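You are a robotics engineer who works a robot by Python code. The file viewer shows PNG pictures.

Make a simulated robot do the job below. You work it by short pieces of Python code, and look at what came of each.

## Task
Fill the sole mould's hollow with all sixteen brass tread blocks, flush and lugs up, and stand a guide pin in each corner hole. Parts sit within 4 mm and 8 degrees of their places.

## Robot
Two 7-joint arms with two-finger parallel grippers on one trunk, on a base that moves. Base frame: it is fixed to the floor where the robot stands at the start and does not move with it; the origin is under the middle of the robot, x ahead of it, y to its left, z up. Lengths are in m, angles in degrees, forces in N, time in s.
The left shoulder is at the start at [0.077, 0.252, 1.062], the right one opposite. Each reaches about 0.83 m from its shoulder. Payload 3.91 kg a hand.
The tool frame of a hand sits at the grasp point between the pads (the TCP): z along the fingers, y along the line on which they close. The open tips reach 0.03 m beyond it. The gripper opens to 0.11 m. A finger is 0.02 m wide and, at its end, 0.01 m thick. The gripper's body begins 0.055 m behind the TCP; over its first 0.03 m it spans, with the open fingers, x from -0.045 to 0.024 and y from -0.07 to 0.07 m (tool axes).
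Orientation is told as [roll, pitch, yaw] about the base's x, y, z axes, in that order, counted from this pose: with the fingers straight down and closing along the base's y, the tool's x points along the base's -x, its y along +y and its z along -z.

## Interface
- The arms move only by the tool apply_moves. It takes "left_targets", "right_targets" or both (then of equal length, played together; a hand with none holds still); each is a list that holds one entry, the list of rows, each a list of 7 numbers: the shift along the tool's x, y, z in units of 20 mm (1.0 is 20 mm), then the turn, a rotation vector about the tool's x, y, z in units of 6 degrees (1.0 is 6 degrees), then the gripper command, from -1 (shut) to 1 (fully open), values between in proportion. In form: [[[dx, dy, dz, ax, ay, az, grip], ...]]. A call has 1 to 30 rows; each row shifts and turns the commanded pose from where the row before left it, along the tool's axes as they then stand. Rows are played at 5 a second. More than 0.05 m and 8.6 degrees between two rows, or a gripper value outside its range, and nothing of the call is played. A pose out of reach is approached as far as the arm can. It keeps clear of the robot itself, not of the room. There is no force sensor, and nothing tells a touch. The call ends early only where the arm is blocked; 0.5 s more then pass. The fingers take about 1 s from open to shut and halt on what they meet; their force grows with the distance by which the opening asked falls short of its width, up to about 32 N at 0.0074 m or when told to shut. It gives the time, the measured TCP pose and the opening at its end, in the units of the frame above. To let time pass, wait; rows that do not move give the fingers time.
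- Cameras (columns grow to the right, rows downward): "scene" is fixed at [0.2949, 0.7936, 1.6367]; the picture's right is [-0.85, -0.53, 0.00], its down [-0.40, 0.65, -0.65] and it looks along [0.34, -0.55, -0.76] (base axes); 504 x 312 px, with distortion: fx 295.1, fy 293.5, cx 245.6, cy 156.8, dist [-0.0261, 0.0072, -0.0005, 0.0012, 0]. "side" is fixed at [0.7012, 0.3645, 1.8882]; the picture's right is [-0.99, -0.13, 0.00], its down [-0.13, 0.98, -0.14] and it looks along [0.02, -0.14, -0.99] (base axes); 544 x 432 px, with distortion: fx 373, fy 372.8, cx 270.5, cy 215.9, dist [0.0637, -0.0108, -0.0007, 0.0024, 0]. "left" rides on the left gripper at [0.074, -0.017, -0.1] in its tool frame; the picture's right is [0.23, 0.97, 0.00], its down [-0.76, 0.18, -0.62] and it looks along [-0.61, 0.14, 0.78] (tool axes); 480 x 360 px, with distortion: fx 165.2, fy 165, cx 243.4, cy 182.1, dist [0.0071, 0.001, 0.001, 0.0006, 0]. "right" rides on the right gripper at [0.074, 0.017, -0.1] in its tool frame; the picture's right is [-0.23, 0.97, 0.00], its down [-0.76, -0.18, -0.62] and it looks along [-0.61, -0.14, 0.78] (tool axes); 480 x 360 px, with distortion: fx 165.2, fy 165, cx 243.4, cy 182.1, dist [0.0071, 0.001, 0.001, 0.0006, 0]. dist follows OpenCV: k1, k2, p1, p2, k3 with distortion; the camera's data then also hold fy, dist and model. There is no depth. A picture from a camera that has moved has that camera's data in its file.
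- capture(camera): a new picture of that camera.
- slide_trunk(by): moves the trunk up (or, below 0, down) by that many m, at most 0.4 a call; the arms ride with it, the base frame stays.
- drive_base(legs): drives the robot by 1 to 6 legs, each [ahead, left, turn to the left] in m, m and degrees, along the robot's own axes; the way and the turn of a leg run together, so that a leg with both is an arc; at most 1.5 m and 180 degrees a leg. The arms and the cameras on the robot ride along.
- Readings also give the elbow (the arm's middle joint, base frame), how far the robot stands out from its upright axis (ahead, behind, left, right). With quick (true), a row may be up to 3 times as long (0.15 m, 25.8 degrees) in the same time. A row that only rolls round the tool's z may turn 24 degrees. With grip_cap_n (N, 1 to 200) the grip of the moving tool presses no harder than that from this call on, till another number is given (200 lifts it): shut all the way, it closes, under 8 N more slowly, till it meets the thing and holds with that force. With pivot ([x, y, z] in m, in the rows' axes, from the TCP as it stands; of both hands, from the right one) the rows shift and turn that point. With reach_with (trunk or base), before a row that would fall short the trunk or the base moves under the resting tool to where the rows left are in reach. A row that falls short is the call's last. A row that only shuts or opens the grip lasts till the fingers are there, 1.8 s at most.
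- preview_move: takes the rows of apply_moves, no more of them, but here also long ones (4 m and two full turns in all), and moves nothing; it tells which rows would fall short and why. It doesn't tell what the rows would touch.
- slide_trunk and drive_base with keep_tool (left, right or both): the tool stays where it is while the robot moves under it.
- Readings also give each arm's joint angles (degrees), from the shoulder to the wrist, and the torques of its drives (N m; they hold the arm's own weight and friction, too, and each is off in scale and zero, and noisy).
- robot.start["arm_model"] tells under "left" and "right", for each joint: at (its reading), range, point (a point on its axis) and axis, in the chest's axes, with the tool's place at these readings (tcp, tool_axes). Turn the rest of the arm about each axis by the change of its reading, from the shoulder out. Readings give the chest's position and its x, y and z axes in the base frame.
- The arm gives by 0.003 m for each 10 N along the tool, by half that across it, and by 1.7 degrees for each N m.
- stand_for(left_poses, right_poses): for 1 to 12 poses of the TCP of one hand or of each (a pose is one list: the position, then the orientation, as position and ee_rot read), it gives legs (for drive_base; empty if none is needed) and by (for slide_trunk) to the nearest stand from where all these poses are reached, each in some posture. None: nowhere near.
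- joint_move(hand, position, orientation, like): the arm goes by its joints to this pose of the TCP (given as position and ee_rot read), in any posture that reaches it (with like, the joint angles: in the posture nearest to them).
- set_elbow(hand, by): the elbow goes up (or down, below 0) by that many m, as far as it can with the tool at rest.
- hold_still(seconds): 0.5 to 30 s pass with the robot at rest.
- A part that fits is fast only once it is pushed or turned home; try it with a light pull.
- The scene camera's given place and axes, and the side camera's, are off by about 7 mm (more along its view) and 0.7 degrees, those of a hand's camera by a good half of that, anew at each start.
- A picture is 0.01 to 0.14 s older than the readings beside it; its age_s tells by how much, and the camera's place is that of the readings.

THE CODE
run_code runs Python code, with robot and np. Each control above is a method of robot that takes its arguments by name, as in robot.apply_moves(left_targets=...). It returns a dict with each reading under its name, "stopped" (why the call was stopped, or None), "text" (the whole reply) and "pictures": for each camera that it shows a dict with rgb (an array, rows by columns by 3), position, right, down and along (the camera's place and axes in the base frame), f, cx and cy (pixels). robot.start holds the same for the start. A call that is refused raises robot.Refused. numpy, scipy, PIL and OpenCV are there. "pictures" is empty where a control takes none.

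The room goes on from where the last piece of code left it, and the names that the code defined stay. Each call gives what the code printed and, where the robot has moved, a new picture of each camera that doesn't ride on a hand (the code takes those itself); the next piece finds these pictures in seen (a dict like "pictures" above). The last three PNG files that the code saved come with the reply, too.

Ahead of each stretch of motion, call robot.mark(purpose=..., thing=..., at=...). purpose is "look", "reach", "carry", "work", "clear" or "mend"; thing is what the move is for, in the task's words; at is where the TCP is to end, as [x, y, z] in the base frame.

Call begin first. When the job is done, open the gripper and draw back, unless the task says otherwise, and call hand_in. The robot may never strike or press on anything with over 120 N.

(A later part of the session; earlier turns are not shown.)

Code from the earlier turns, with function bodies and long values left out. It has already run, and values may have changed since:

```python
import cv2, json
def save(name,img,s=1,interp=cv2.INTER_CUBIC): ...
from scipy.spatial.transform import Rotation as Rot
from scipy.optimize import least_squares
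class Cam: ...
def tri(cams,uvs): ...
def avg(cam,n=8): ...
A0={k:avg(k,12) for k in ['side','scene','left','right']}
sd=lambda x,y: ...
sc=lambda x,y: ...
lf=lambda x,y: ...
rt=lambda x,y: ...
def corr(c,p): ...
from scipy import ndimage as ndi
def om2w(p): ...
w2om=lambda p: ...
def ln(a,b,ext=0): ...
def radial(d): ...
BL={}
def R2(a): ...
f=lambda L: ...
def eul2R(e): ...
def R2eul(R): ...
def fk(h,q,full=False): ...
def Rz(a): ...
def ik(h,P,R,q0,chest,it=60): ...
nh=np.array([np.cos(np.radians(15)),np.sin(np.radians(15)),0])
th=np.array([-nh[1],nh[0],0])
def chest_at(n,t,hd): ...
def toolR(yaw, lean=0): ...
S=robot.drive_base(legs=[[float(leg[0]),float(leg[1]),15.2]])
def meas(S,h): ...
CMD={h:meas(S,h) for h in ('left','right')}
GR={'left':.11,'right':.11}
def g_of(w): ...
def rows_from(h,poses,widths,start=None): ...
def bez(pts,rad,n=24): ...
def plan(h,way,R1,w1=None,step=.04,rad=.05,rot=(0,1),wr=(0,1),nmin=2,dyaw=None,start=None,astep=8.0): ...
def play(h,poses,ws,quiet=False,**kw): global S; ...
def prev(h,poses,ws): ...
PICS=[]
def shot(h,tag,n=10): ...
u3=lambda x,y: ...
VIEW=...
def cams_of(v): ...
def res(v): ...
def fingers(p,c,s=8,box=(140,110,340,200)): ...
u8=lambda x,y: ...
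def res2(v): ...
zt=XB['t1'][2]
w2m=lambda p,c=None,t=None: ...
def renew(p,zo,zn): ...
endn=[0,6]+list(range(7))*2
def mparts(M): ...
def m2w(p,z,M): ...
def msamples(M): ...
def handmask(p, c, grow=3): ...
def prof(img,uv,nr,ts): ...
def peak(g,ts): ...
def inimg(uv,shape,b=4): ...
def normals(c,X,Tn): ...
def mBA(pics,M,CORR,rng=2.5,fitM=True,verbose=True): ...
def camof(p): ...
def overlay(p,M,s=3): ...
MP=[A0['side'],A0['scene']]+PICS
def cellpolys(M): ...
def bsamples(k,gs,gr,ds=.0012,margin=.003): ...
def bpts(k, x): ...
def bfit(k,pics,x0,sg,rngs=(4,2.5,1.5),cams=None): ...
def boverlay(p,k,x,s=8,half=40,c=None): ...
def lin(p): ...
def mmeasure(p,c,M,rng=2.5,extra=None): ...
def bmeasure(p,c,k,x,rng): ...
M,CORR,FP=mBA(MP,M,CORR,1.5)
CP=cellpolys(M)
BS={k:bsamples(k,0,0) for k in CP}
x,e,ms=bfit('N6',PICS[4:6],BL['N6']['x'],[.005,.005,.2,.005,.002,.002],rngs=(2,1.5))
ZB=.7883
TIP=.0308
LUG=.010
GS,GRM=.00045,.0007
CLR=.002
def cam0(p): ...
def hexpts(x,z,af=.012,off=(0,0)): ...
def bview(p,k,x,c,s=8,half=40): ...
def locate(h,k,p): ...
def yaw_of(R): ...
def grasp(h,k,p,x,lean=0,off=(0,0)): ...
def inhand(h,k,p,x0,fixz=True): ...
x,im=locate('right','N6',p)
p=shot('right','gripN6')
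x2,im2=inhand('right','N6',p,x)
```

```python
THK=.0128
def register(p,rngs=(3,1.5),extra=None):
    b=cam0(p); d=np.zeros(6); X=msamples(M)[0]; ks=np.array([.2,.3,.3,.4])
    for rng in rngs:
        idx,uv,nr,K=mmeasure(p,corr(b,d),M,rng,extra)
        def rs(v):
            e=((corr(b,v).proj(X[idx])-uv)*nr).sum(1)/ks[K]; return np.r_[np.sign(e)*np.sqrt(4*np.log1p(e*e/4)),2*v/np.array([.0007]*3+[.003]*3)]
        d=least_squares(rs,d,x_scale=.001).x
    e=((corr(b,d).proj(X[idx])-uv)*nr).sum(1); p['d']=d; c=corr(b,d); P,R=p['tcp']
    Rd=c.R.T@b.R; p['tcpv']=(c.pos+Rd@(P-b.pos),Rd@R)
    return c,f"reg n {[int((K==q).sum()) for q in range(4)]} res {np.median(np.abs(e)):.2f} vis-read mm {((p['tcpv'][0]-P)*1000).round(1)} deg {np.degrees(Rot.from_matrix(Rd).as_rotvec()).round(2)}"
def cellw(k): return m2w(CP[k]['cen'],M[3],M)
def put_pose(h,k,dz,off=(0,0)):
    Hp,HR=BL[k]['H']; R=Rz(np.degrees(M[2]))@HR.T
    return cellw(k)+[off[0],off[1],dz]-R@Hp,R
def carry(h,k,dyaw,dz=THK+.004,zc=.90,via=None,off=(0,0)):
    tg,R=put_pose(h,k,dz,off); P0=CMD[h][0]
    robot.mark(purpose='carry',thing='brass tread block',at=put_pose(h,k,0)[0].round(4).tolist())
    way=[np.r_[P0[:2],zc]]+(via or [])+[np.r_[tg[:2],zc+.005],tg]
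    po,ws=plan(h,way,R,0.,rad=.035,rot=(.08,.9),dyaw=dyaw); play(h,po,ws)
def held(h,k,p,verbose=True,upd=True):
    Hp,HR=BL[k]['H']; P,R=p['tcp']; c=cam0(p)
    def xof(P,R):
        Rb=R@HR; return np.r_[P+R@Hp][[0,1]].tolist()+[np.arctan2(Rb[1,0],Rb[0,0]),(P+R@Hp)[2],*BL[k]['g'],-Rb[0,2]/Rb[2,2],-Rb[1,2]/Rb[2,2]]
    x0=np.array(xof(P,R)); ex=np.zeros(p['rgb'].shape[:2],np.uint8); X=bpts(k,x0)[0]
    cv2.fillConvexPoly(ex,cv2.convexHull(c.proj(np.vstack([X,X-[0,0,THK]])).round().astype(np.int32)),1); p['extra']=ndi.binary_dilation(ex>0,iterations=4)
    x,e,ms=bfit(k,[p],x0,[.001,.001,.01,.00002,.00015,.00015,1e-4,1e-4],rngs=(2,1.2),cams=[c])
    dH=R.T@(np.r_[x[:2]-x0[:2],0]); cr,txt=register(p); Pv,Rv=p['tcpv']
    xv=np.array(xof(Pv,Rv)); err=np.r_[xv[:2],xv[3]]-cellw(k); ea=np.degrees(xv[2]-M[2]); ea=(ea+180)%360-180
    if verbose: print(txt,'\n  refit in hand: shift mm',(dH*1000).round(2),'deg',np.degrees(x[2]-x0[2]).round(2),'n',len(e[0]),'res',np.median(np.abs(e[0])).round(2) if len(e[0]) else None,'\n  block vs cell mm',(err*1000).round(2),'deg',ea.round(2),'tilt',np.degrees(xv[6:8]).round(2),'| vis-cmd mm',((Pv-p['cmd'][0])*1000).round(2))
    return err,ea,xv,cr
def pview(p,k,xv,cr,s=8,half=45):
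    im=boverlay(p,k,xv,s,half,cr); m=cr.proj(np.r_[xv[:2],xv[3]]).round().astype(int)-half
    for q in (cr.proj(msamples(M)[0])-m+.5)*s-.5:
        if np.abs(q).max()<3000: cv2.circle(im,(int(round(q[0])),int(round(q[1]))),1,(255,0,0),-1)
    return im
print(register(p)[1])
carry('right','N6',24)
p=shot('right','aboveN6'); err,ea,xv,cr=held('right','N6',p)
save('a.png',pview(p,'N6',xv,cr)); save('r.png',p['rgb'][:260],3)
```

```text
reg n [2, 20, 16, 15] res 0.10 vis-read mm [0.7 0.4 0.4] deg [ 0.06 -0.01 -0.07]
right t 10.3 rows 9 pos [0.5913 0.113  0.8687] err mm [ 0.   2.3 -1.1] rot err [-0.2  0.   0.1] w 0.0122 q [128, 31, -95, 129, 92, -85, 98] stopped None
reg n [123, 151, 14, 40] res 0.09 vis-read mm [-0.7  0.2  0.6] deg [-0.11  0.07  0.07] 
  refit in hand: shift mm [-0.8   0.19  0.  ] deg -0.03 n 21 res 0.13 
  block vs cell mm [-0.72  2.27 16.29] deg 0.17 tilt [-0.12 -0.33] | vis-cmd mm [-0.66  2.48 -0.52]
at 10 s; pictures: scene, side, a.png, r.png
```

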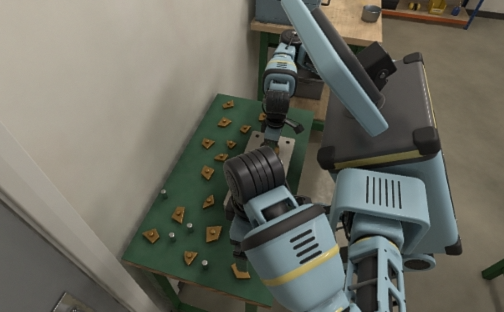

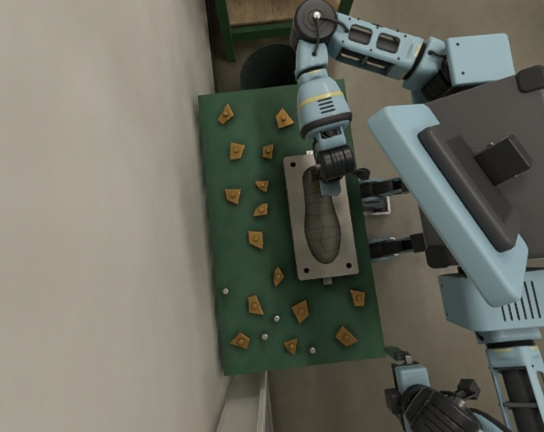

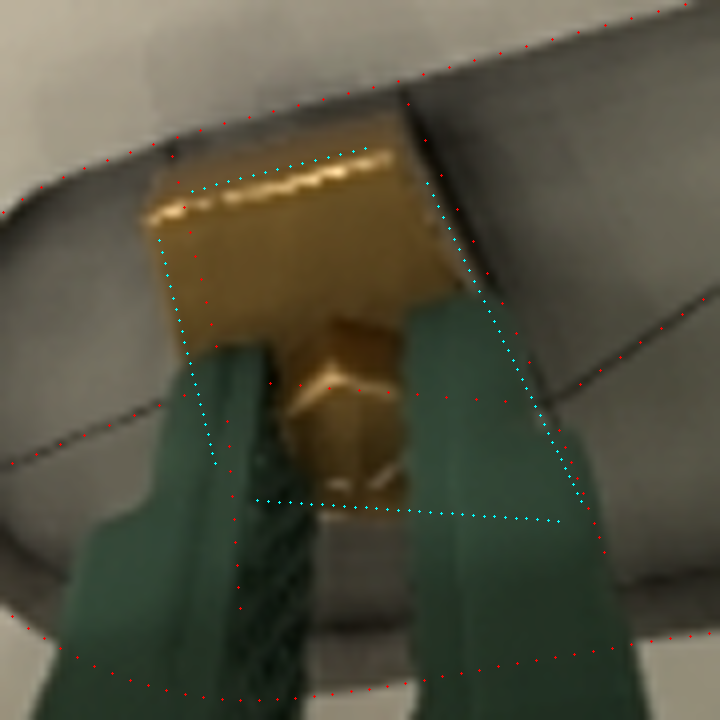

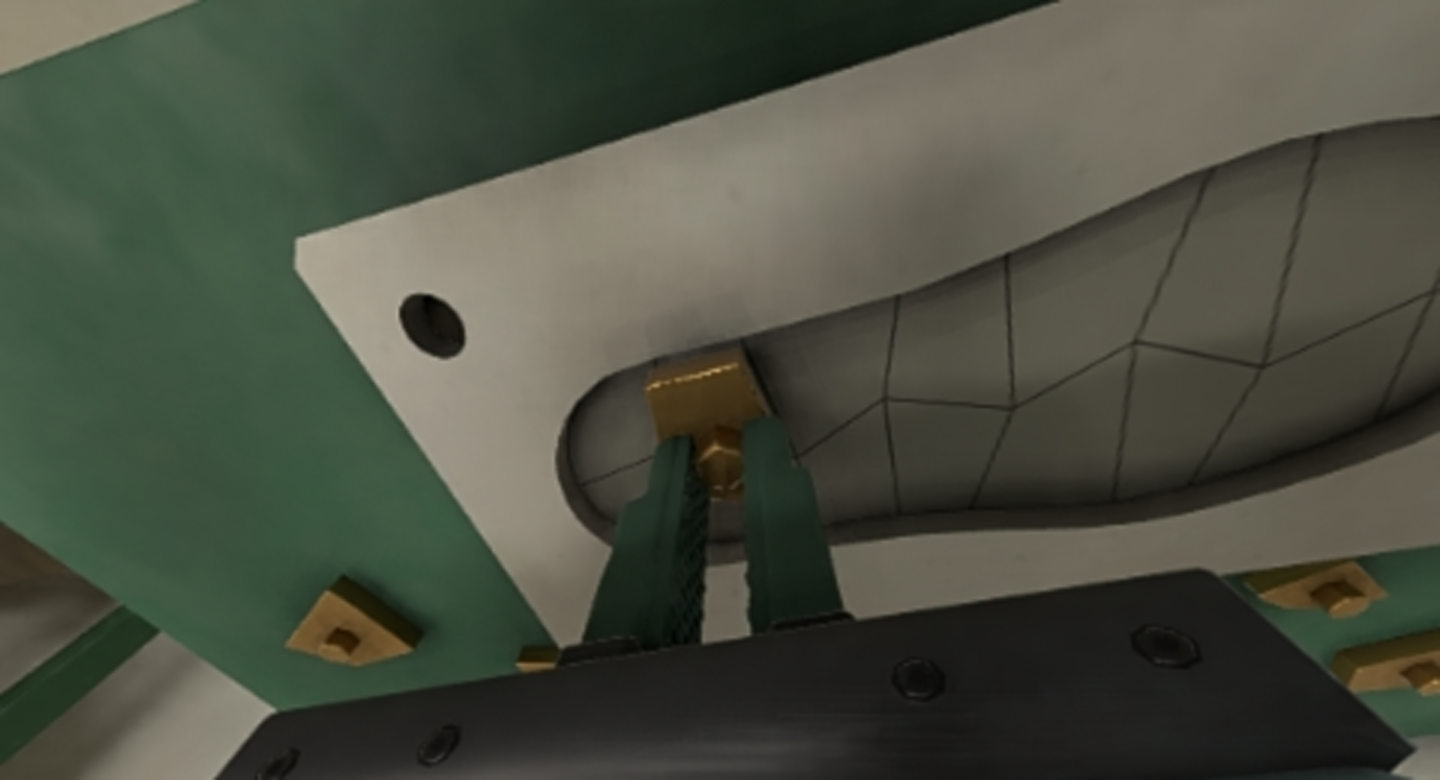

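```python
for q in PICS:
    c=Cam(q); P,R=q['tcp']; print(q['h'],q['tag'],(R.T@(c.pos-P)*1000).round(2),(R.T@c.R[2]).round(4),(R.T@c.R[0]).round(4))
for i in range(3):
    r=robot.capture(camera='right'); print(r['pictures']['right']['position'],r['pictures']['right']['along'],r['pictures']['right']['age_s'],r['taken'])
print(p['position'],p['along'],p['sd'],PICS[-2]['sd'])
a=PICS[-2]['f32'][105:175,205:270]; b=PICS[-1]['f32'][105:175,205:270]
save('a.png',np.clip(np.hstack([a,b])*1.6,0,255).astype(np.uint8),10)
```

```text
left start [  72.68  -15.85 -101.33] [-0.6058  0.14    0.7832] [ 0.2249  0.9744 -0.0003]
left stand [ 73.07 -16.52 -99.44] [-0.6085  0.1432  0.7805] [ 0.2266  0.974  -0.0021]
right start [ 74.77  17.03 -99.  ] [-0.6062 -0.1426  0.7824] [-0.2295  0.9733 -0.0004]
right stand [ 74.24  17.37 -99.9 ] [-0.6067 -0.1421  0.7821] [-0.2258  0.9742  0.0018]
right way1 [ 73.46  17.66 -99.64] [-0.6051 -0.1416  0.7835] [-0.2281  0.9736 -0.0001]
right hoverN6 [ 72.22  17.58 -99.77] [-0.6073 -0.1423  0.7816] [-0.2267  0.974   0.0012]
right gripN6 [ 73.42  16.8  -98.89] [-0.6079 -0.1412  0.7814] [-0.2272  0.9738 -0.0008]
right aboveN6 [ 72.9   15.78 -99.41] [-0.6088 -0.1419  0.7805] [-0.2293  0.9734 -0.0019]
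[0.5164 0.1091 0.9678] [ 0.628   0.023  -0.7779] 0.043 
[0.5164 0.1091 0.9678] [ 0.628   0.023  -0.7779] 0.043 
[0.5164 0.1091 0.9678] [ 0.628   0.023  -0.7779] 0.043 
[0.5164 0.1091 0.9678] [ 0.628   0.023  -0.7779] 2.719226464430613 2.656896666247498
at 10 s; pictures: a.png
```

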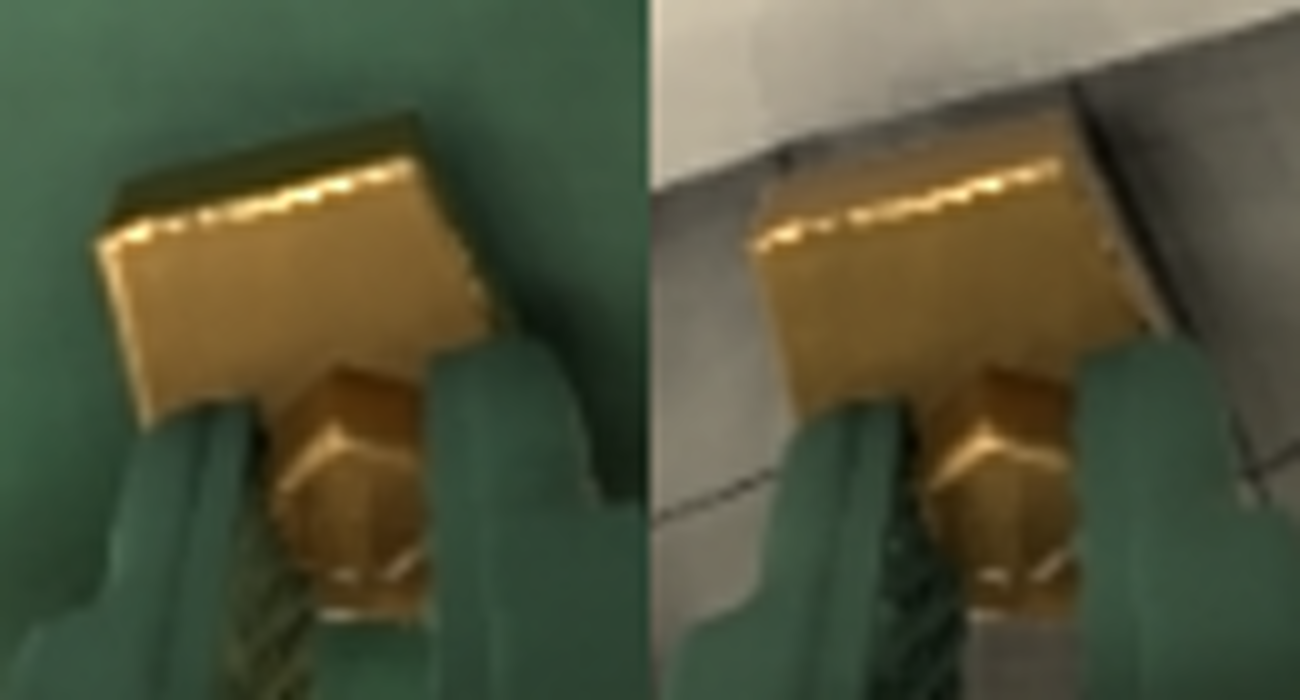

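```python
def mount(h):
    sg=1 if h=='right' else -1; al=np.array([-.6068,-.1419*sg,.7821]); rt_=np.array([-.2277*sg,.9737,0]); al/=np.linalg.norm(al); rt_-=al*(rt_@al); rt_/=np.linalg.norm(rt_)
    return np.array([.0736,.0171*sg,-.0997]),np.array([rt_,np.cross(al,rt_),al])
def fix(p):
    if 'read' in p: return p
    mp,mR=mount(p['h']); c=Cam(p); P,R=p['tcp']; p['read']=(P,R)
    Rc=c.R.T@mR; Rm=Rot.from_matrix(np.array([R,Rc])).mean().as_matrix(); Pm=(P+c.pos-Rm@mp)/2
    p['tcp']=(Pm,Rm); p['position']=Pm+Rm@mp; p['right'],p['down'],p['along']=mR@Rm.T; p['d']=np.zeros(6); return p
for q in PICS: fix(q)
CV={k:Cam(v) for k,v in VIEW.items()}
def shot(h,tag,n=10):
    p=avg(h,n); p['tag']=tag; p['h']=h; p['tcp']=meas(S,h); p['cmd']=CMD[h]; p['w']=S[h+'_width']; fix(p); PICS.append(p); return p
MP=[A0['side'],A0['scene']]+PICS
M,CORR,FP=mBA(MP,M,CORR,2.0)
CP=cellpolys(M); BS={k:bsamples(k,0,0) for k in CP}
zs=[]
for k,b in BL.items():
    x,e,ms=bfit(k,MP[:8],b['x'],[.005,.005,.2,.005,.002,.002],rngs=(2,1.5)); b['x']=x; zs.append(x[3])
print(np.round(zs,4))
```

```text
side None 606 [0.07, 0.06, 0.05, 0.06] [-0.   0.   0.  -0.4 -0.2 -0.6]
scene None 535 [0.09, 0.06, None, 0.07] [ 0.  -0.   0.   0.6  0.6  0.2]
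left start 196 [0.13, 0.05, 0.06, 0.07] [-0.1 -0.1 -0.   1.1 -1.7  0.6]
left stand 439 [0.14, 0.09, 0.08, 0.09] [ 0.   0.   0.  -0.1 -0.4  0.3]
right start 440 [0.11, 0.07, 0.07, 0.06] [ 0.   0.1  0.  -1.   0.1 -0.4]
right stand 567 [0.14, 0.08, 0.08, 0.09] [ 0.2  0.1 -0.1 -0.6  2.   1.2]
right way1 489 [0.09, 0.09, 0.08, 0.06] [ 0.1 -0.6  0.3  1.8 -1.4 -0.3]
right hoverN6 124 [0.09, 0.15, 0.06, 0.05] [-0.  -0.   0.1 -0.3 -0.4 -0.5]
right gripN6 52 [0.15, 0.11, 0.06, 0.06] [ 0.1  0.2  0.1 -0.6 -0.1  0.8]
right aboveN6 326 [0.07, 0.08, 0.08, 0.07] [-0.2  0.2 -0.4 -0.3 -0.1 -0.1]
{'side': array([-0.5,  2.3,  1.2, -6.9, -3.2, -9.5]), 'scene': array([ 1.3, -2.8,  6.3,  8.8,  9.6,  3.9]), 'left': array([ -2.4,   2.5,  -2.3,   3.4, -10.9,   1.1]), 'right': array([ 2.2,  0.8, 14. , -4.7, -4.8,  4.4])} [ 0.97 -0.33  0.07]
[0.5836 0.1988 0.2589 0.8186 0.8057 0.06   0.1552 0.0083 0.0849 0.1803] 14.833002993105602
[0.7898 0.7881 0.7886 0.7885 0.7883 0.7882 0.7881 0.7884 0.7885 0.788  0.7883 0.7881 0.7878 0.7881 0.7877 0.7881]
at 10 s; pictures: none, as the robot has not moved
```

```python
ZB=.7881; TIP=.031
def inhand(h,k,p,x0):
    c,txt=register(p); P,R=p['tcpv']; x0=np.array(x0[:6]); x0[3]=ZB
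    # pads square the hexagon: start from the pads' angle
    a=yaw_of(R); x0[2]=np.radians(a+60*np.round((np.degrees(x0[2])-a)/60))
    x,e,ms=bfit(k,[p],x0,[.003,.003,.03,.00002,.0002,.0002],rngs=(3,2,1.5),cams=[c])
    Hp=R.T@(np.r_[x[:2],x[3]]-P); HR=R.T@Rz(np.degrees(x[2]))
    print(txt,'\n ',k,'in hand mm',(Hp*1000).round(2),'yaw rel',((np.degrees(x[2])-yaw_of(R)+30)%60-30).round(2),'tilt',np.degrees(R[:2,2]).round(2),'gaps',(x[4:6]*1000).round(2),'n',len(e[0]),'res',np.median(np.abs(e[0])).round(2),np.percentile(np.abs(e[0]),90).round(2),'w',p['w'])
    BL[k]['H']=(Hp,HR); BL[k]['g']=x[4:6].copy(); return x,bview(p,k,x,c)
x,im=locate('right','N6',PICS[5]); x2,im2=inhand('right','N6',PICS[6],x)
p=PICS[7]; err,ea,xv,cr=held('right','N6',p)
save('a.png',np.hstack([im,im2,pview(p,'N6',xv,cr,half=40)]))
```

```text
N6 at [ 0.6228 -0.0558] moved mm [-0.   0.1] ang -9.3 gaps [0.38 0.55] n 94 / 100 res 0.12 0.32
reg n [2, 20, 16, 15] res 0.08 vis-read mm [0.4 0.  0.1] deg [ 0.01 -0.04 -0.02] 
  N6 in hand mm [ 2.49 -0.31 34.22] yaw rel -0.34 tilt [ 0.38 -0.03] gaps [0.33 0.53] n 30 res 0.12 0.4 w 0.0122
reg n [127, 152, 14, 39] res 0.07 vis-read mm [-0.1 -0.2  0.5] deg [-0.01 -0.03  0.01] 
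  refit in hand: shift mm [ 0.09  0.04 -0.  ] deg 0.0 n 22 res 0.26 
  block vs cell mm [ 0.48  1.47 16.24] deg 0.19 tilt [-0.01 -0.22] | vis-cmd mm [ 0.52  1.54 -0.77]
at 10 s; pictures: a.png
```

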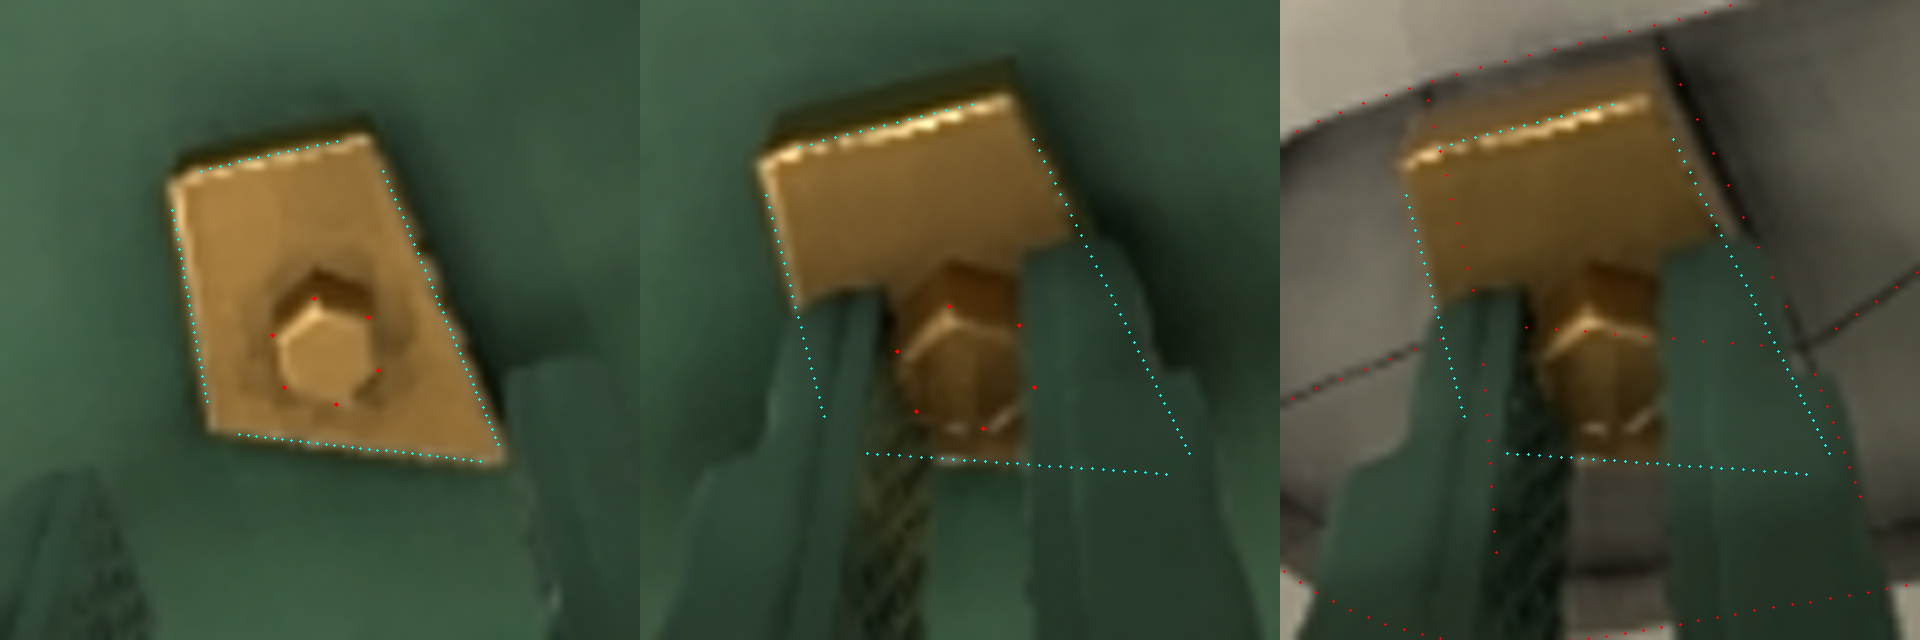

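```python
def rebase(h,p): CMD[h]=p['tcpv']
def lower(h,k,p,dzs,off=(0,0),hold=0):
    rebase(h,p); po=[put_pose(h,k,dz,off) for dz in dzs]; po+= [po[-1]]*hold
    play(h,po,[0.]*len(po))
lower('right','N6',p,[.015,.011,.006,.0015],off=nh[:2]*.0004)
p=shot('right','inN6'); err,ea,xv,cr=held('right','N6',p)
save('a.png',pview(p,'N6',xv,cr))
```

```text
right t 11.3 rows 4 pos [0.5917 0.1097 0.8541] err mm [ 0.  -1.1 -0.2] rot err [0.1 0.3 0.1] w 0.0122 q [126, 31, -96, 130, 89, -84, 98] stopped None
reg n [110, 138, 16, 36] res 0.08 vis-read mm [ 0.  -0.3 -0. ] deg [-0.01 -0.03  0.02] 
  refit in hand: shift mm [-0.03 -0.15 -0.  ] deg -0.06 n 25 res 0.13 
  block vs cell mm [ 0.47 -0.96  1.17] deg 0.19 tilt [-0.31  0.17] | vis-cmd mm [ 0.26 -1.16 -0.34]
at 11 s; pictures: scene, side, a.png
```

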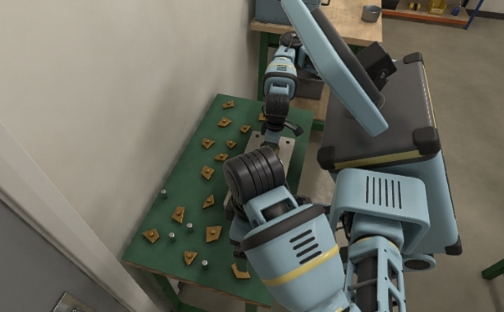

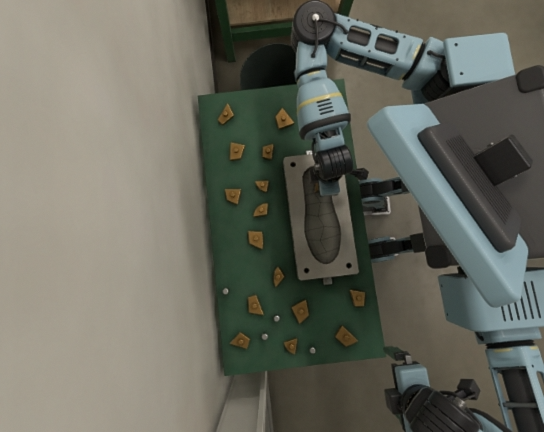

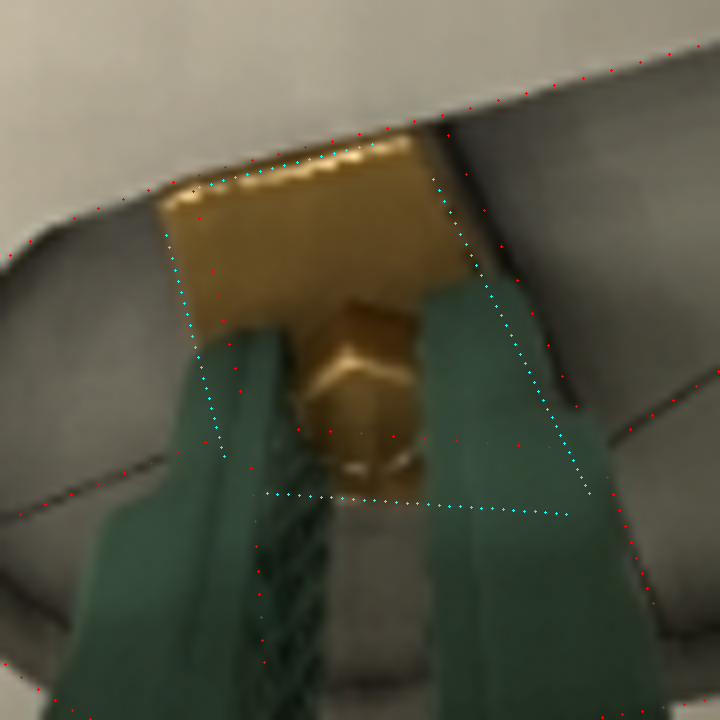

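```python
lower('right','N6',p,[.0008,.0002])
p=shot('right','downN6'); err,ea,xv,cr=held('right','N6',p)
save('a.png',pview(p,'N6',xv,cr)); print(S['text'])
```

```text
right t 11.8 rows 2 pos [0.5909 0.1117 0.8543] err mm [-0.4  1.1  1.3] rot err [ 0.2 -0.5 -0.5] w 0.0122 q [126, 31, -97, 130, 88, -84, 99] stopped None
reg n [110, 138, 15, 36] res 0.08 vis-read mm [ 0.4 -1.  -0.8] deg [-0.1   0.05  0.05] 
  refit in hand: shift mm [-0.07 -0.17  0.  ] deg -0.03 n 24 res 0.11 
  block vs cell mm [0.23 0.11 0.85] deg -0.39 tilt [0.49 0.03] | vis-cmd mm [-0.06  0.08  0.67]
time: 11.8
left_position: [0.4229, 0.5578, 1.1072]
left_ee_rot: [-0.1, 0.1, 15.3]
left_width: 0.1101
left_joint angles: [27.0, 105.2, 44.6, 121.9, -54.1, 112.2, -133.9]
left_joint torques: [6.03, 13.36, 5.75, -3.48, 0.02, 0.14, 0.1]
left_elbow: [0.1746, 0.6779, 1.1678]
right_position: [0.5909, 0.1117, 0.8543]
right_ee_rot: [0.1, -0.9, 14.7]
right_width: 0.0122
right_joint angles: [125.9, 30.8, -96.7, 129.7, 88.4, -84.5, 99.4]
right_joint torques: [17.94, -2.27, 8.63, 1.39, -0.25, -0.12, 0.02]
right_elbow: [0.6862, -0.1808, 1.0748]
right joints allow a turn about the tool's z of: [70.0, -270.0]
trunk travel left (down, up): [-0.325, 0.189]
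robot x, y, heading: [0.2149, 0.1032, 15.3]
stands out: [0.438, 0.312, 0.643, 0.46]
chest position: [0.2743, 0.1192, 1.0703]
chest axes: [[0.8146, 0.2223, -0.5357], [-0.2633, 0.9647, -0.0001], [0.5168, 0.1411, 0.8444]]
at 12 s; pictures: scene, side, a.png
```

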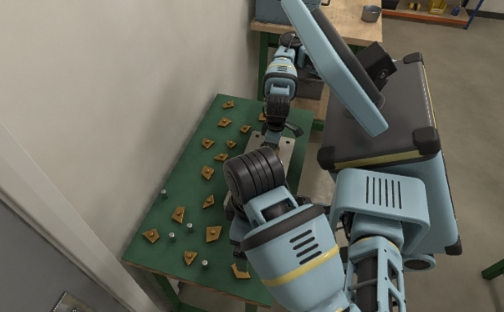

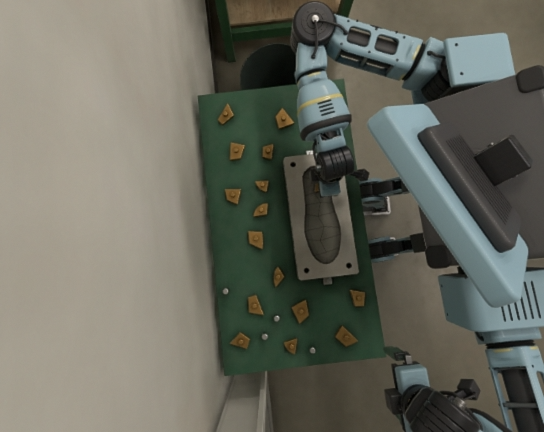

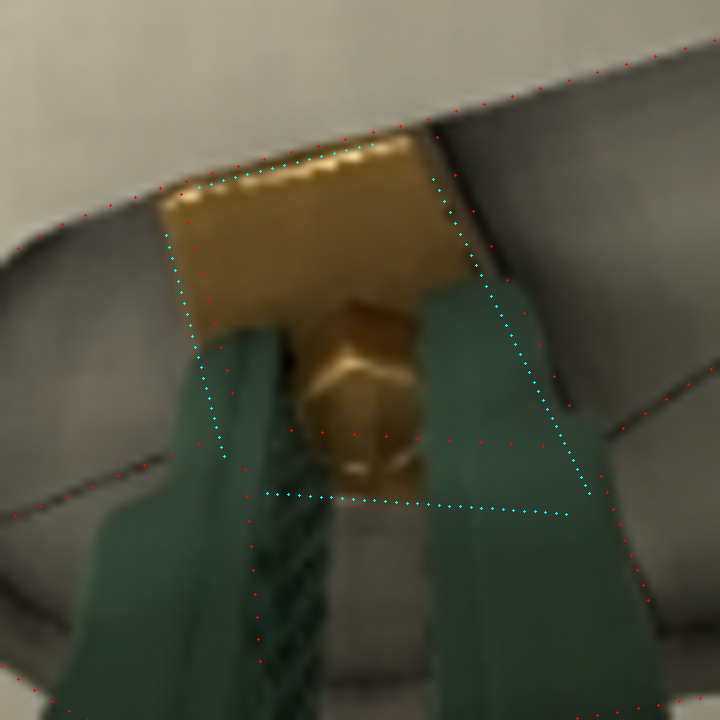

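```python
ORDER=['N6','N7','F7','F6','N5','F5','N4','F4','F3','N3','N2','F2','F1','N1','N0','F0']
HAND={k:('right' if k in ('N6','N7','F6','N5','F5','F3','N2','F0') else 'left') for k in ORDER}
def fclear(k,yr,placed,w=.020):
    best=1
    for j in placed:
        an=np.arange(0,360,10); hx=hexpts([*CP[j]['cen'],0],0,.0125)[:,:2]; hx=np.vstack([hx[i]+(hx[i+1]-hx[i])*f for i in range(6) for f in (0,.25,.5,.75)])
        q=(hx-CP[k]['cen'])@R2(yr); dx=np.maximum(np.abs(q[:,0])-.011,0); dy=np.maximum(np.abs(q[:,1])-(w/2+.011),0); best=min(best,np.hypot(dx,dy).min())
    return best
chest=(np.array(S['chest position']),np.array(S['chest axes']).T)
Q0={'right':[126,30,-96,119,91,-84,89],'left':[128,18,-98,123,-89,82,-75]}
for i,k in enumerate(ORDER[1:],1):
    h=HAND[k]; x=BL[k]['x']; turn=np.degrees(M[2]-x[2]); out=[]
    for yr in (-120,-60,0,60,120):
        py=yr-turn
        if abs(py)>135: continue
        q0=np.array(Q0[h],float); sg=-1 if h=='right' else 1
        qa=q0.copy(); qa[6]=np.clip(qa[6]+sg*yr,-170,170); qb=q0.copy(); qb[6]=np.clip(qb[6]+sg*py-45,-170,170)
        a=ik(h,cellw(k)+[0,0,.04],toolR(15+yr),qa,chest); b=ik(h,np.r_[x[:2],.822],toolR(15+py),qb,chest)
        out.append(f"\n     put {yr} pick {py:.0f} clr {fclear(k,yr,ORDER[:i])*1000:.1f} | put e{a[1]*1000:.0f} m{a[2]:.0f} j7 {a[0][6]:.0f} | pick e{b[1]*1000:.0f} m{b[2]:.0f} {b[0].round().astype(int).tolist()}")
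    print(k,h,'turn',turn.round(),'n,t',(x[:2]@nh[:2]).round(3),(x[:2]@th[:2]).round(3),*out)
```

```text
N7 right turn -82.0 n,t 0.782 0.005 
     put -120 pick -38 clr 12.0 | put e224 m0 j7 172 | pick e0 m32 [121, 16, -96, 84, 89, -83, 107] 
     put -60 pick 22 clr 11.9 | put e0 m11 j7 155 | pick e0 m32 [121, 16, -96, 84, 89, -83, 47] 
     put 0 pick 82 clr 7.6 | put e0 m11 j7 95 | pick e0 m32 [121, 16, -96, 84, 89, -83, -13]
F7 left turn -89.0 n,t 0.743 0.399 
     put -120 pick -31 clr 0.7 | put e159 m0 j7 -172 | pick e0 m2 [120, 62, -96, 103, -93, 83, -170] 
     put -60 pick 29 clr 1.8 | put e0 m15 j7 -143 | pick e0 m31 [119, 62, -94, 103, -93, 84, -110] 
     put 0 pick 89 clr 12.7 | put e0 m15 j7 -83 | pick e0 m31 [119, 62, -93, 103, -93, 84, -50]
F6 right turn 7.0 n,t 0.837 -0.185 
     put -120 pick -127 clr 7.5 | put e203 m0 j7 172 | pick e0 m0 [119, 37, -92, 81, 88, -85, 172] 
     put -60 pick -67 clr 7.9 | put e0 m21 j7 151 | pick e0 m31 [120, 36, -94, 81, 89, -84, 112] 
     put 0 pick -7 clr 8.4 | put e0 m21 j7 91 | pick e0 m31 [120, 36, -94, 81, 89, -84, 52] 
     put 60 pick 53 clr 7.5 | put e0 m21 j7 31 | pick e0 m31 [120, 36, -94, 81, 89, -84, -8] 
     put 120 pick 113 clr 7.9 | put e0 m21 j7 -29 | pick e0 m31 [120, 36, -94, 81, 89, -84, -68]
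N5 right turn 20.0 n,t 0.862 -0.05 
     put -60 pick -80 clr 12.3 | put e0 m10 j7 162 | pick e0 m30 [120, 15, -94, 65, 90, -85, 130] 
     put 0 pick -20 clr 6.0 | put e0 m17 j7 102 | pick e0 m30 [120, 15, -94, 65, 90, -85, 70] 
     put 60 pick 40 clr 8.8 | put e0 m17 j7 42 | pick e0 m30 [120, 15, -94, 65, 90, -85, 10] 
     put 120 pick 100 clr 12.3 | put e0 m17 j7 -18 | pick e0 m30 [120, 15, -94, 65, 90, -85, -50]
F5 right turn -72.0 n,t 0.742 -0.172 
     put -120 pick -48 clr 11.9 | put e207 m0 j7 172 | pick e0 m31 [120, 46, -95, 106, 86, -84, 109] 
     put -60 pick 12 clr 10.9 | put e0 m17 j7 155 | pick e0 m31 [120, 46, -95, 106, 86, -84, 49] 
     put 0 pick 72 clr 13.7 | put e0 m25 j7 95 | pick e0 m31 [120, 46, -95, 106, 86, -84, -11] 
     put 60 pick 132 clr 11.9 | put e0 m25 j7 35 | pick e0 m31 [120, 46, -95, 106, 86, -84, -71]
N4 left turn 32.0 n,t 0.883 0.37 
     put -60 pick -92 clr 14.7 | put e0 m28 j7 -135 | pick e389 m0 [120, 37, -94, 64, -90, 84, -172] 
     put 0 pick -32 clr 11.2 | put e0 m28 j7 -75 | pick e77 m0 [119, 37, -94, 63, -90, 84, -172] 
     put 60 pick 28 clr 15.5 | put e0 m28 j7 -15 | pick e0 m31 [120, 37, -95, 63, -89, 84, -127] 
     put 120 pick 88 clr 14.7 | put e0 m28 j7 45 | pick e0 m32 [120, 37, -95, 63, -88, 83, -67]
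F4 left turn -93.0 n,t 0.536 0.291 
     put -120 pick -27 clr 7.4 | put e159 m0 j7 -172 | pick e40 m0 [117, 67, -97, 144, -101, 86, -124] 
     put -60 pick 33 clr 8.0 | put e0 m29 j7 -143 | pick e40 m0 [116, 67, -96, 144, -101, 86, -64] 
     put 0 pick 93 clr 2.7 | put e0 m33 j7 -83 | pick e40 m0 [116, 67, -96, 144, -101, 86, -4]
F3 right turn -113.0 n,t 0.683 -0.267 
     put -120 pick -7 clr 18.7 | put e44 m0 j7 172 | pick e0 m25 [117, 66, -92, 119, 84, -85, 61] 
     put -60 pick 53 clr 12.8 | put e0 m16 j7 156 | pick e0 m25 [117, 66, -92, 119, 84, -85, 1] 
     put 0 pick 113 clr 11.6 | put e0 m32 j7 96 | pick e0 m25 [117, 66, -92, 119, 84, -85, -59]
N3 left turn -101.0 n,t 0.704 0.309 
     put -120 pick -19 clr 8.9 | put e120 m0 j7 -172 | pick e0 m29 [121, 56, -96, 115, -94, 83, -139] 
     put -60 pick 41 clr 15.0 | put e0 m22 j7 -135 | pick e0 m29 [120, 56, -95, 115, -94, 84, -79] 
     put 0 pick 101 clr 7.5 | put e0 m22 j7 -75 | pick e0 m29 [120, 56, -95, 115, -94, 84, -19]
N2 right turn 137.0 n,t 0.857 -0.302 
     put 60 pick -77 clr 14.8 | put e0 m28 j7 46 | pick e0 m30 [119, 45, -92, 72, 89, -85, 105] 
     put 120 pick -17 clr 11.3 | put e0 m28 j7 -14 | pick e0 m30 [119, 45, -92, 72, 89, -85, 45]
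F2 left turn 83.0 n,t 0.834 0.277 
     put 0 pick -83 clr 6.7 | put e0 m27 j7 -87 | pick e239 m0 [121, 36, -97, 82, -90, 83, -172] 
     put 60 pick -23 clr 10.3 | put e0 m27 j7 -27 | pick e0 m14 [121, 36, -96, 81, -90, 83, -158] 
     put 120 pick 37 clr 12.2 | put e0 m27 j7 33 | pick e0 m32 [121, 36, -96, 81, -90, 83, -98]
F1 left turn -160.0 n,t 0.808 0.088 
     put -120 pick 40 clr 15.2 | put e195 m0 j7 -172 | pick e0 m33 [122, 13, -98, 76, -88, 82, -77] 
     put -60 pick 100 clr 14.2 | put e0 m22 j7 -150 | pick e0 m33 [122, 13, -98, 76, -88, 82, -17]
N1 left turn 61.0 n,t 0.588 0.394 
     put -60 pick -121 clr 8.5 | put e0 m15 j7 -140 | pick e387 m0 [131, 81, -110, 136, -97, 81, -172] 
     put 0 pick -61 clr 4.0 | put e0 m15 j7 -80 | pick e76 m0 [119, 82, -97, 136, -98, 83, -172] 
     put 60 pick -1 clr 9.2 | put e0 m15 j7 -20 | pick e0 m8 [112, 82, -90, 136, -98, 84, -127] 
     put 120 pick 59 clr 8.5 | put e0 m15 j7 40 | pick e0 m8 [112, 82, -89, 136, -98, 84, -67]
N0 left turn 150.0 n,t 0.759 0.204 
     put 60 pick -90 clr 14.1 | put e0 m12 j7 -24 | pick e173 m0 [124, 35, -100, 100, -90, 80, -172] 
     put 120 pick -30 clr 10.7 | put e0 m12 j7 36 | pick e0 m27 [122, 35, -98, 100, -91, 82, -145]
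F0 right turn 13.0 n,t 0.771 -0.07 
     put -120 pick -133 clr 3.1 | put e48 m0 j7 172 | pick e130 m0 [104, 27, -73, 94, 74, -99, 172] 
     put -60 pick -73 clr 2.0 | put e0 m14 j7 158 | pick e0 m31 [120, 28, -95, 94, 88, -84, 139] 
     put 0 pick -13 clr 6.0 | put e0 m17 j7 98 | pick e0 m32 [121, 28, -96, 94, 88, -83, 79] 
     put 60 pick 47 clr 3.1 | put e0 m17 j7 38 | pick e0 m32 [121, 28, -96, 94, 88, -83, 19] 
     put 120 pick 107 clr 2.0 | put e0 m17 j7 -22 | pick e0 m32 [121, 28, -96, 94, 88, -83, -41]
at 12 s; pictures: none, as the robot has not moved
```

```python
PUT={'N7':-60,'F7':0,'F6':0,'N5':0,'F5':0,'N4':60,'F4':-60,'F3':-60,'N3':-60,'N2':60,'F2':60,'F1':-60,'N1':60,'N0':120,'F0':0}
LEAN={k:0 for k in ORDER}
def turn_of(k): return (np.degrees(M[2]-BL[k]['x'][2])+180)%360-180
def pickyaw(k): return np.degrees(M[2])+PUT[k]-turn_of(k)
def hoverpose(k,hh=.05):
    R=toolR(pickyaw(k),LEAN[k]); return np.r_[BL[k]['x'][:2],ZB]-R[:,2]*(TIP+hh),R
def unwrap_yaw(R): return (yaw_of(R)-15+180)%360-180+15
def release_plan(h,tg,R,zc=.905,w=.04,via=None,dyaw=None,wo=.020):
    P0,R0_=CMD[h]; po=[(P0,R0_),(P0-R0_[:,2]*.006,R0_),(P0-R0_[:,2]*.018,R0_)]; ws=[wo]*3; g=GR[h]; GR[h]=wo
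    dyaw=unwrap_yaw(R)-unwrap_yaw(R0_) if dyaw is None else dyaw
    zc=max(zc,po[-1][0][2]+.015)
    p2,w2=plan(h,[np.r_[po[-1][0][:2],zc]]+(via or [])+[np.r_[tg[:2],max(zc,tg[2]+.01)],tg],R,w,rad=.04,rot=(.05,.9),wr=(.15,.8),dyaw=dyaw,start=po[-1]); GR[h]=g
    return po,ws,p2,w2
def release_to(h,k,**kw):
    tg,R=hoverpose(k); po,ws,p2,w2=release_plan(h,tg,R,**kw)
    robot.mark(purpose='clear',thing='brass tread block',at=po[-1][0].round(4).tolist()); play(h,po[:1],ws[:1],quiet=True)
    robot.mark(purpose='reach',thing='brass tread block',at=(tg+R[:,2]*.048).round(4).tolist()); play(h,po[1:]+p2,ws[1:]+w2)
def vc(p):
    P,R=p.get('tcpv',p['tcp']); return f"{p['tag']} vis-cmd mm {((P-p['cmd'][0])*1000).round(2)} deg {np.degrees(Rot.from_matrix(R@p['cmd'][1].T).as_rotvec()).round(2)}"
for q in PICS[4:]: register(q); print(vc(q))
release_to('right','N7')
p=shot('right','hoverN7'); print(register(p)[1]); print(vc(p)); x,im=locate('right','N7',p)
save('a.png',im); save('r.png',p['rgb'][:260],3)
```

```text
way1 vis-cmd mm [-0.48  0.78 -0.67] deg [-0.02  0.29  0.35]
hoverN6 vis-cmd mm [ 0.18  1.12 -0.48] deg [ 0.09 -0.14  0.14]
gripN6 vis-cmd mm [0.44 1.79 0.99] deg [-0.03 -0.38  0.03]
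aboveN6 vis-cmd mm [ 0.52  1.54 -0.77] deg [-0.17 -0.05  0.06]
inN6 vis-cmd mm [ 0.26 -1.16 -0.34] deg [0.17 0.31 0.19]
downN6 vis-cmd mm [-0.06  0.08  0.67] deg [ 0.03 -0.49 -0.39]
right t 15.0 rows 10 pos [0.7534 0.2092 0.8697] err mm [-0.9  1.5  0.6] rot err [-0.4 -0.2 -0.2] w 0.0402 q [125, 16, -94, 84, 93, -87, 47] stopped None
reg n [0, 0, 0, 22] res 0.07 vis-read mm [-0. -0. -0.] deg [-0.    0.   -0.01]
hoverN7 vis-cmd mm [-1.21  1.31  0.65] deg [-0.39 -0.16 -0.16]
N7 at [0.7553 0.2082] moved mm [1.  0.5] ang 96.9 gaps [0.4  0.67] n 97 / 97 res 0.12 0.26
at 15 s; pictures: scene, side, a.png, r.png
```

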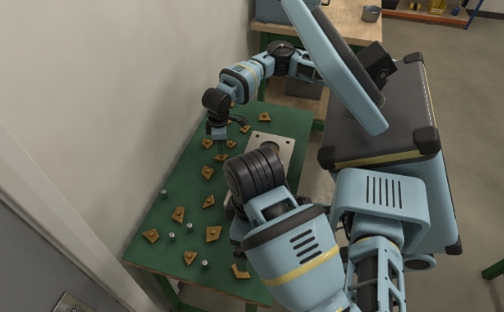

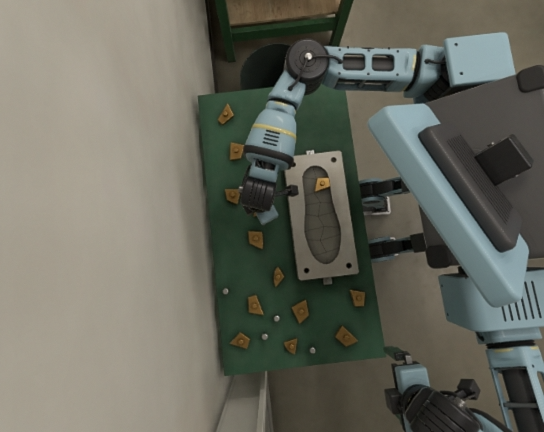

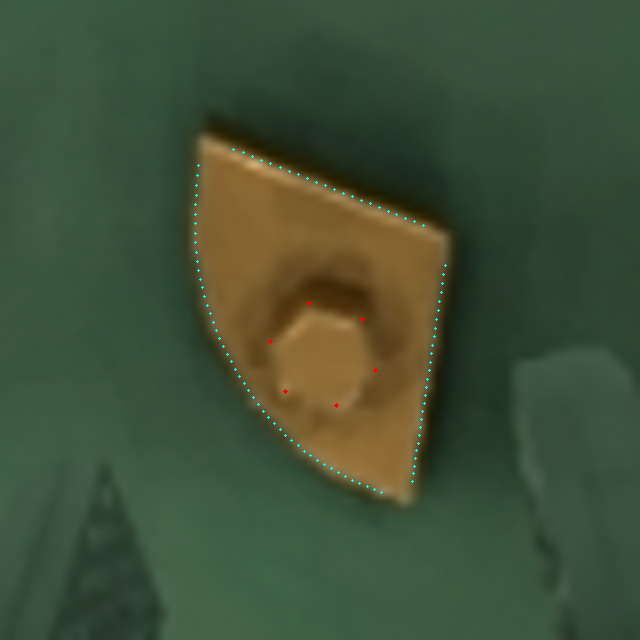

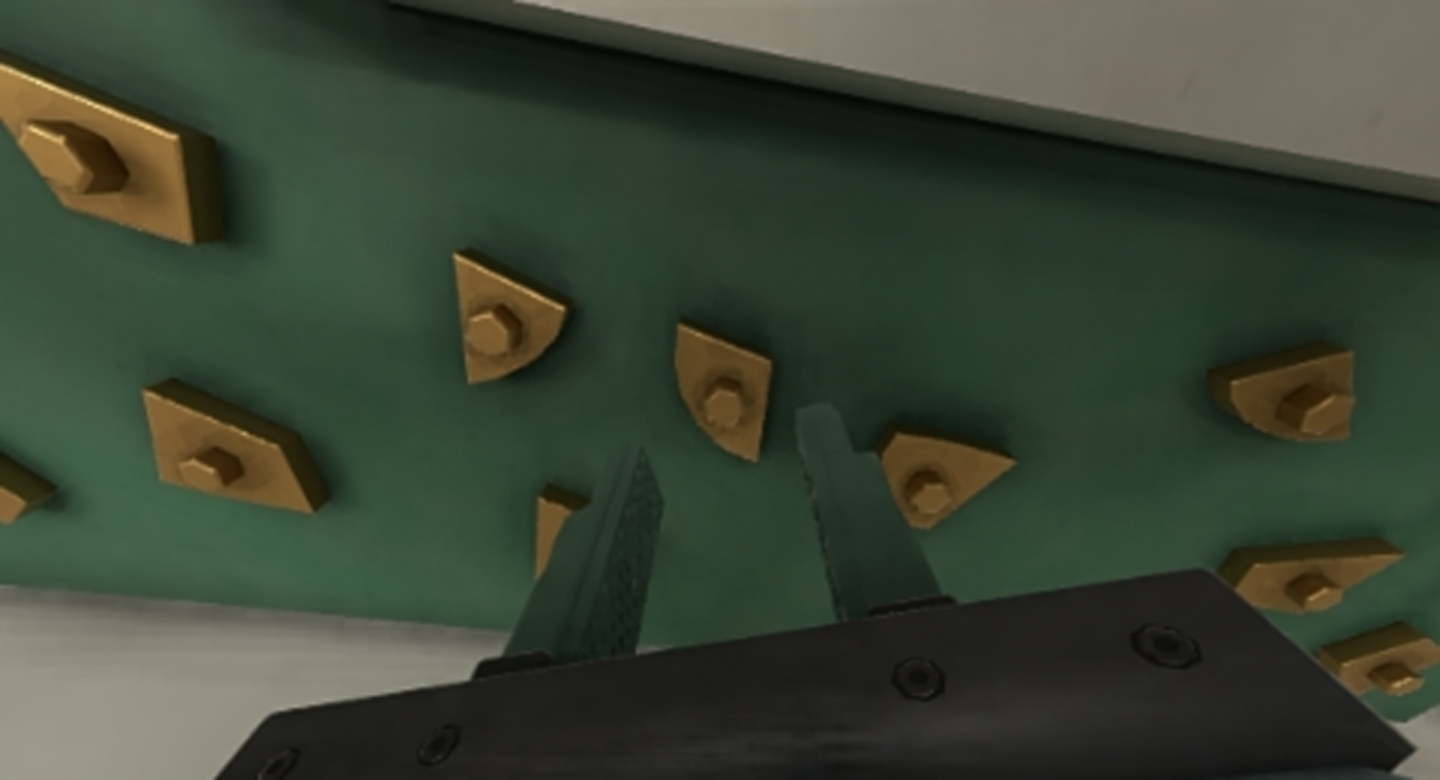

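```python
LUG=.011; PLACED=['N6']; ONTABLE=[k for k in ORDER if k!='N6']
def register(p,rngs=(3,1.5),extra=None,skip=()):
    b=cam0(p); d=np.zeros(6); X=msamples(M)[0]; ks=np.array([.2,.3,.3,.4,.6])
    tb=p.setdefault('tb',[k for k in ONTABLE if k not in skip])
    for rng in rngs:
        c=corr(b,d); idx,uv,nr,K=mmeasure(p,c,M,rng,extra); XX=[X[idx]];UV=[uv];NRR=[nr];KK=[K]
        for k in tb:
            x=BL[k]['x'].copy(); x[3]=ZB; x[4:6]=.0005,.0007
            if np.linalg.norm(np.r_[x[:2],ZB]-b.pos)>.33: continue
            i,u,n=bmeasure(p,c,k,x,rng)
            if len(i)>25: XX.append(bpts(k,x)[0][i]);UV.append(u);NRR.append(n);KK.append(np.full(len(i),4))
        XX=np.vstack(XX);UV=np.vstack(UV);NRR=np.vstack(NRR);KK=np.concatenate(KK); w=ks[KK]*np.where(KK==4,2.5,1)
        def rs(v):
            e=((corr(b,v).proj(XX)-UV)*NRR).sum(1)/w; return np.r_[np.sign(e)*np.sqrt(4*np.log1p(e*e/4)),2*v/np.array([.0006]*3+[.002]*3)]
        d=least_squares(rs,d,x_scale=.001).x
    e=((corr(b,d).proj(XX)-UV)*NRR).sum(1); p['d']=d; c=corr(b,d); P,R=p['tcp']
    Rd=c.R.T@b.R; p['tcpv']=(c.pos+Rd@(P-b.pos),Rd@R)
    return c,f"reg n {[int((KK==q).sum()) for q in range(5)]} res {np.median(np.abs(e)) if len(e) else -1:.2f} vis-read mm {((p['tcpv'][0]-P)*1000).round(1)} deg {np.degrees(Rot.from_matrix(Rd).as_rotvec()).round(2)}"
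def refit_table():
    for k in ONTABLE:
        ps=[q for q in [A0['side'],A0['scene']]+PICS if k in q.get('tb',[k]) and not q.get('tag','').startswith(('in','down','fix'))]
        x0=BL[k]['x'].copy(); x0[3]=ZB; x0[4:6]=.0005,.0007
        BL[k]['x']=bfit(k,ps,x0,[.005,.005,.2,.00002,.0002,.0002],rngs=(2,))[0]
def locate(h,k,p):
    c,txt=register(p); x0=BL[k]['x'].copy(); x0[3]=ZB; x0[4:6]=GS,GRM
    x,e,ms=bfit(k,[p],x0,[.005,.005,.1,.00002,.0003,.0003],rngs=(4,2.5,1.5),cams=[c])
    print(txt,'\n ',vc(p),'\n ',k,'at',x[:2].round(4),'moved mm',((x[:2]-BL[k]['x'][:2])*1000).round(1),'ang',np.degrees(x[2]).round(1),'gaps',(x[4:6]*1000).round(2),'n',len(e[0]),'/',len(BS[k][0]),'res',np.median(np.abs(e[0])).round(2),np.percentile(np.abs(e[0]),90).round(2))
    BL[k]['xh']=x; return x,bview(p,k,x,c)
def grasp(h,k,p,x):
    rebase(h,p); lean=LEAN[k]; y0=yaw_of(CMD[h][1]); a=np.degrees(x[2]); yaw=y0+(a-y0+30)%60-30
    Rg=toolR(yaw,lean); tip=np.r_[x[:2],ZB+CLR+.01*np.sin(np.radians(abs(lean)))]; tg=tip-Rg[:,2]*TIP
    robot.mark(purpose='reach',thing='brass tread block',at=tg.round(4).tolist())
    po=[(tg-Rg[:,2]*d,Rg) for d in (.034,.016,.004,0,0)]
    play(h,po,[.035,.029,.024,.024,0.]); ONTABLE.remove(k)
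def carry(h,k,dz=THK+.003,zc=.90,via=None,off=(0,0)):
    tg,R=put_pose(h,k,dz,off); P0=CMD[h][0]; dyaw=turn_of(k)
    robot.mark(purpose='carry',thing='brass tread block',at=put_pose(h,k,0)[0].round(4).tolist())
    way=[np.r_[P0[:2],zc]]+(via or [])+[np.r_[tg[:2],zc+.005],tg+[0,0,.009]]
    po,ws=plan(h,way,R,0.,rad=.035,rot=(.08,.9),dyaw=dyaw)
    po+=[(tg+[0,0,z],R) for z in (.005,.002,0)]; play(h,po,[0.]*len(po))
def fetch(h,k,x,off=(0,0),**kw):
    grasp(h,k,PICS[-1] if PICS[-1]['h']==h else [q for q in PICS if q['h']==h][-1],x)
    p=shot(h,'grip'+k); x2,im2=inhand(h,k,p,x); print(vc(p))
    assert .0105<p['w']<.0135, 'grip width'
    rebase(h,p); carry(h,k,off=off,**kw)
    p=shot(h,'above'+k); err,ea,xv,cr=held(h,k,p); print(vc(p))
    save('a.png',np.hstack([im2,pview(p,k,xv,cr,half=40)])); save('r.png',p['rgb'][:260],3)
    return p
register(p); refit_table(); x,im=locate('right','N7',p)
p=fetch('right','N7',x)
```

```text
reg n [0, 0, 0, 22, 498] res 0.15 vis-read mm [ 0.1 -0.6 -0.1] deg [-0.07 -0.   -0.04] 
  hoverN7 vis-cmd mm [-1.09  0.71  0.52] deg [-0.46 -0.16 -0.19] 
  N7 at [0.7553 0.2075] moved mm [0.1 0. ] ang 96.8 gaps [0.41 0.68] n 97 / 97 res 0.12 0.26
right t 16.5 rows 5 pos [0.7561 0.2067 0.8237] err mm [ 0.8 -0.8  2.6] rot err [ 0.4 -0.3  0.1] w 0.012 q [121, 16, -96, 84, 89, -83, 47] stopped None
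reg n [0, 0, 0, 7, 376] res 0.17 vis-read mm [-0.4 -0.2 -1. ] deg [-0.03  0.07 -0.02] 
  N7 in hand mm [ 0.44 -0.72 34.64] yaw rel 0.06 tilt [0.27 0.35] gaps [0.38 0.65] n 34 res 0.11 0.4 w 0.012
gripN7 vis-cmd mm [ 0.74 -0.55  1.65] deg [ 0.35 -0.27  0.  ]
right t 20.4 rows 18 pos [0.5987 0.0779 0.8681] err mm [ 0.1  1.5 -1. ] rot err [-0.2  0.4  0. ] w 0.012 q [128, 38, -98, 133, 91, -84, 155] stopped None
reg n [42, 58, 25, 35, 143] res 0.09 vis-read mm [ 0.7 -0.2  0.2] deg [-0.04 -0.04  0.04] 
  refit in hand: shift mm [-0.9   0.28  0.  ] deg 0.03 n 12 res 0.06 
  block vs cell mm [ 0.7   1.   15.49] deg 0.08 tilt [-0.33 -0.2 ] | vis-cmd mm [ 0.9   1.13 -0.31]
aboveN7 vis-cmd mm [ 0.9   1.13 -0.31] deg [-0.2   0.33  0.08]
at 20 s; pictures: scene, side, a.png, r.png
```

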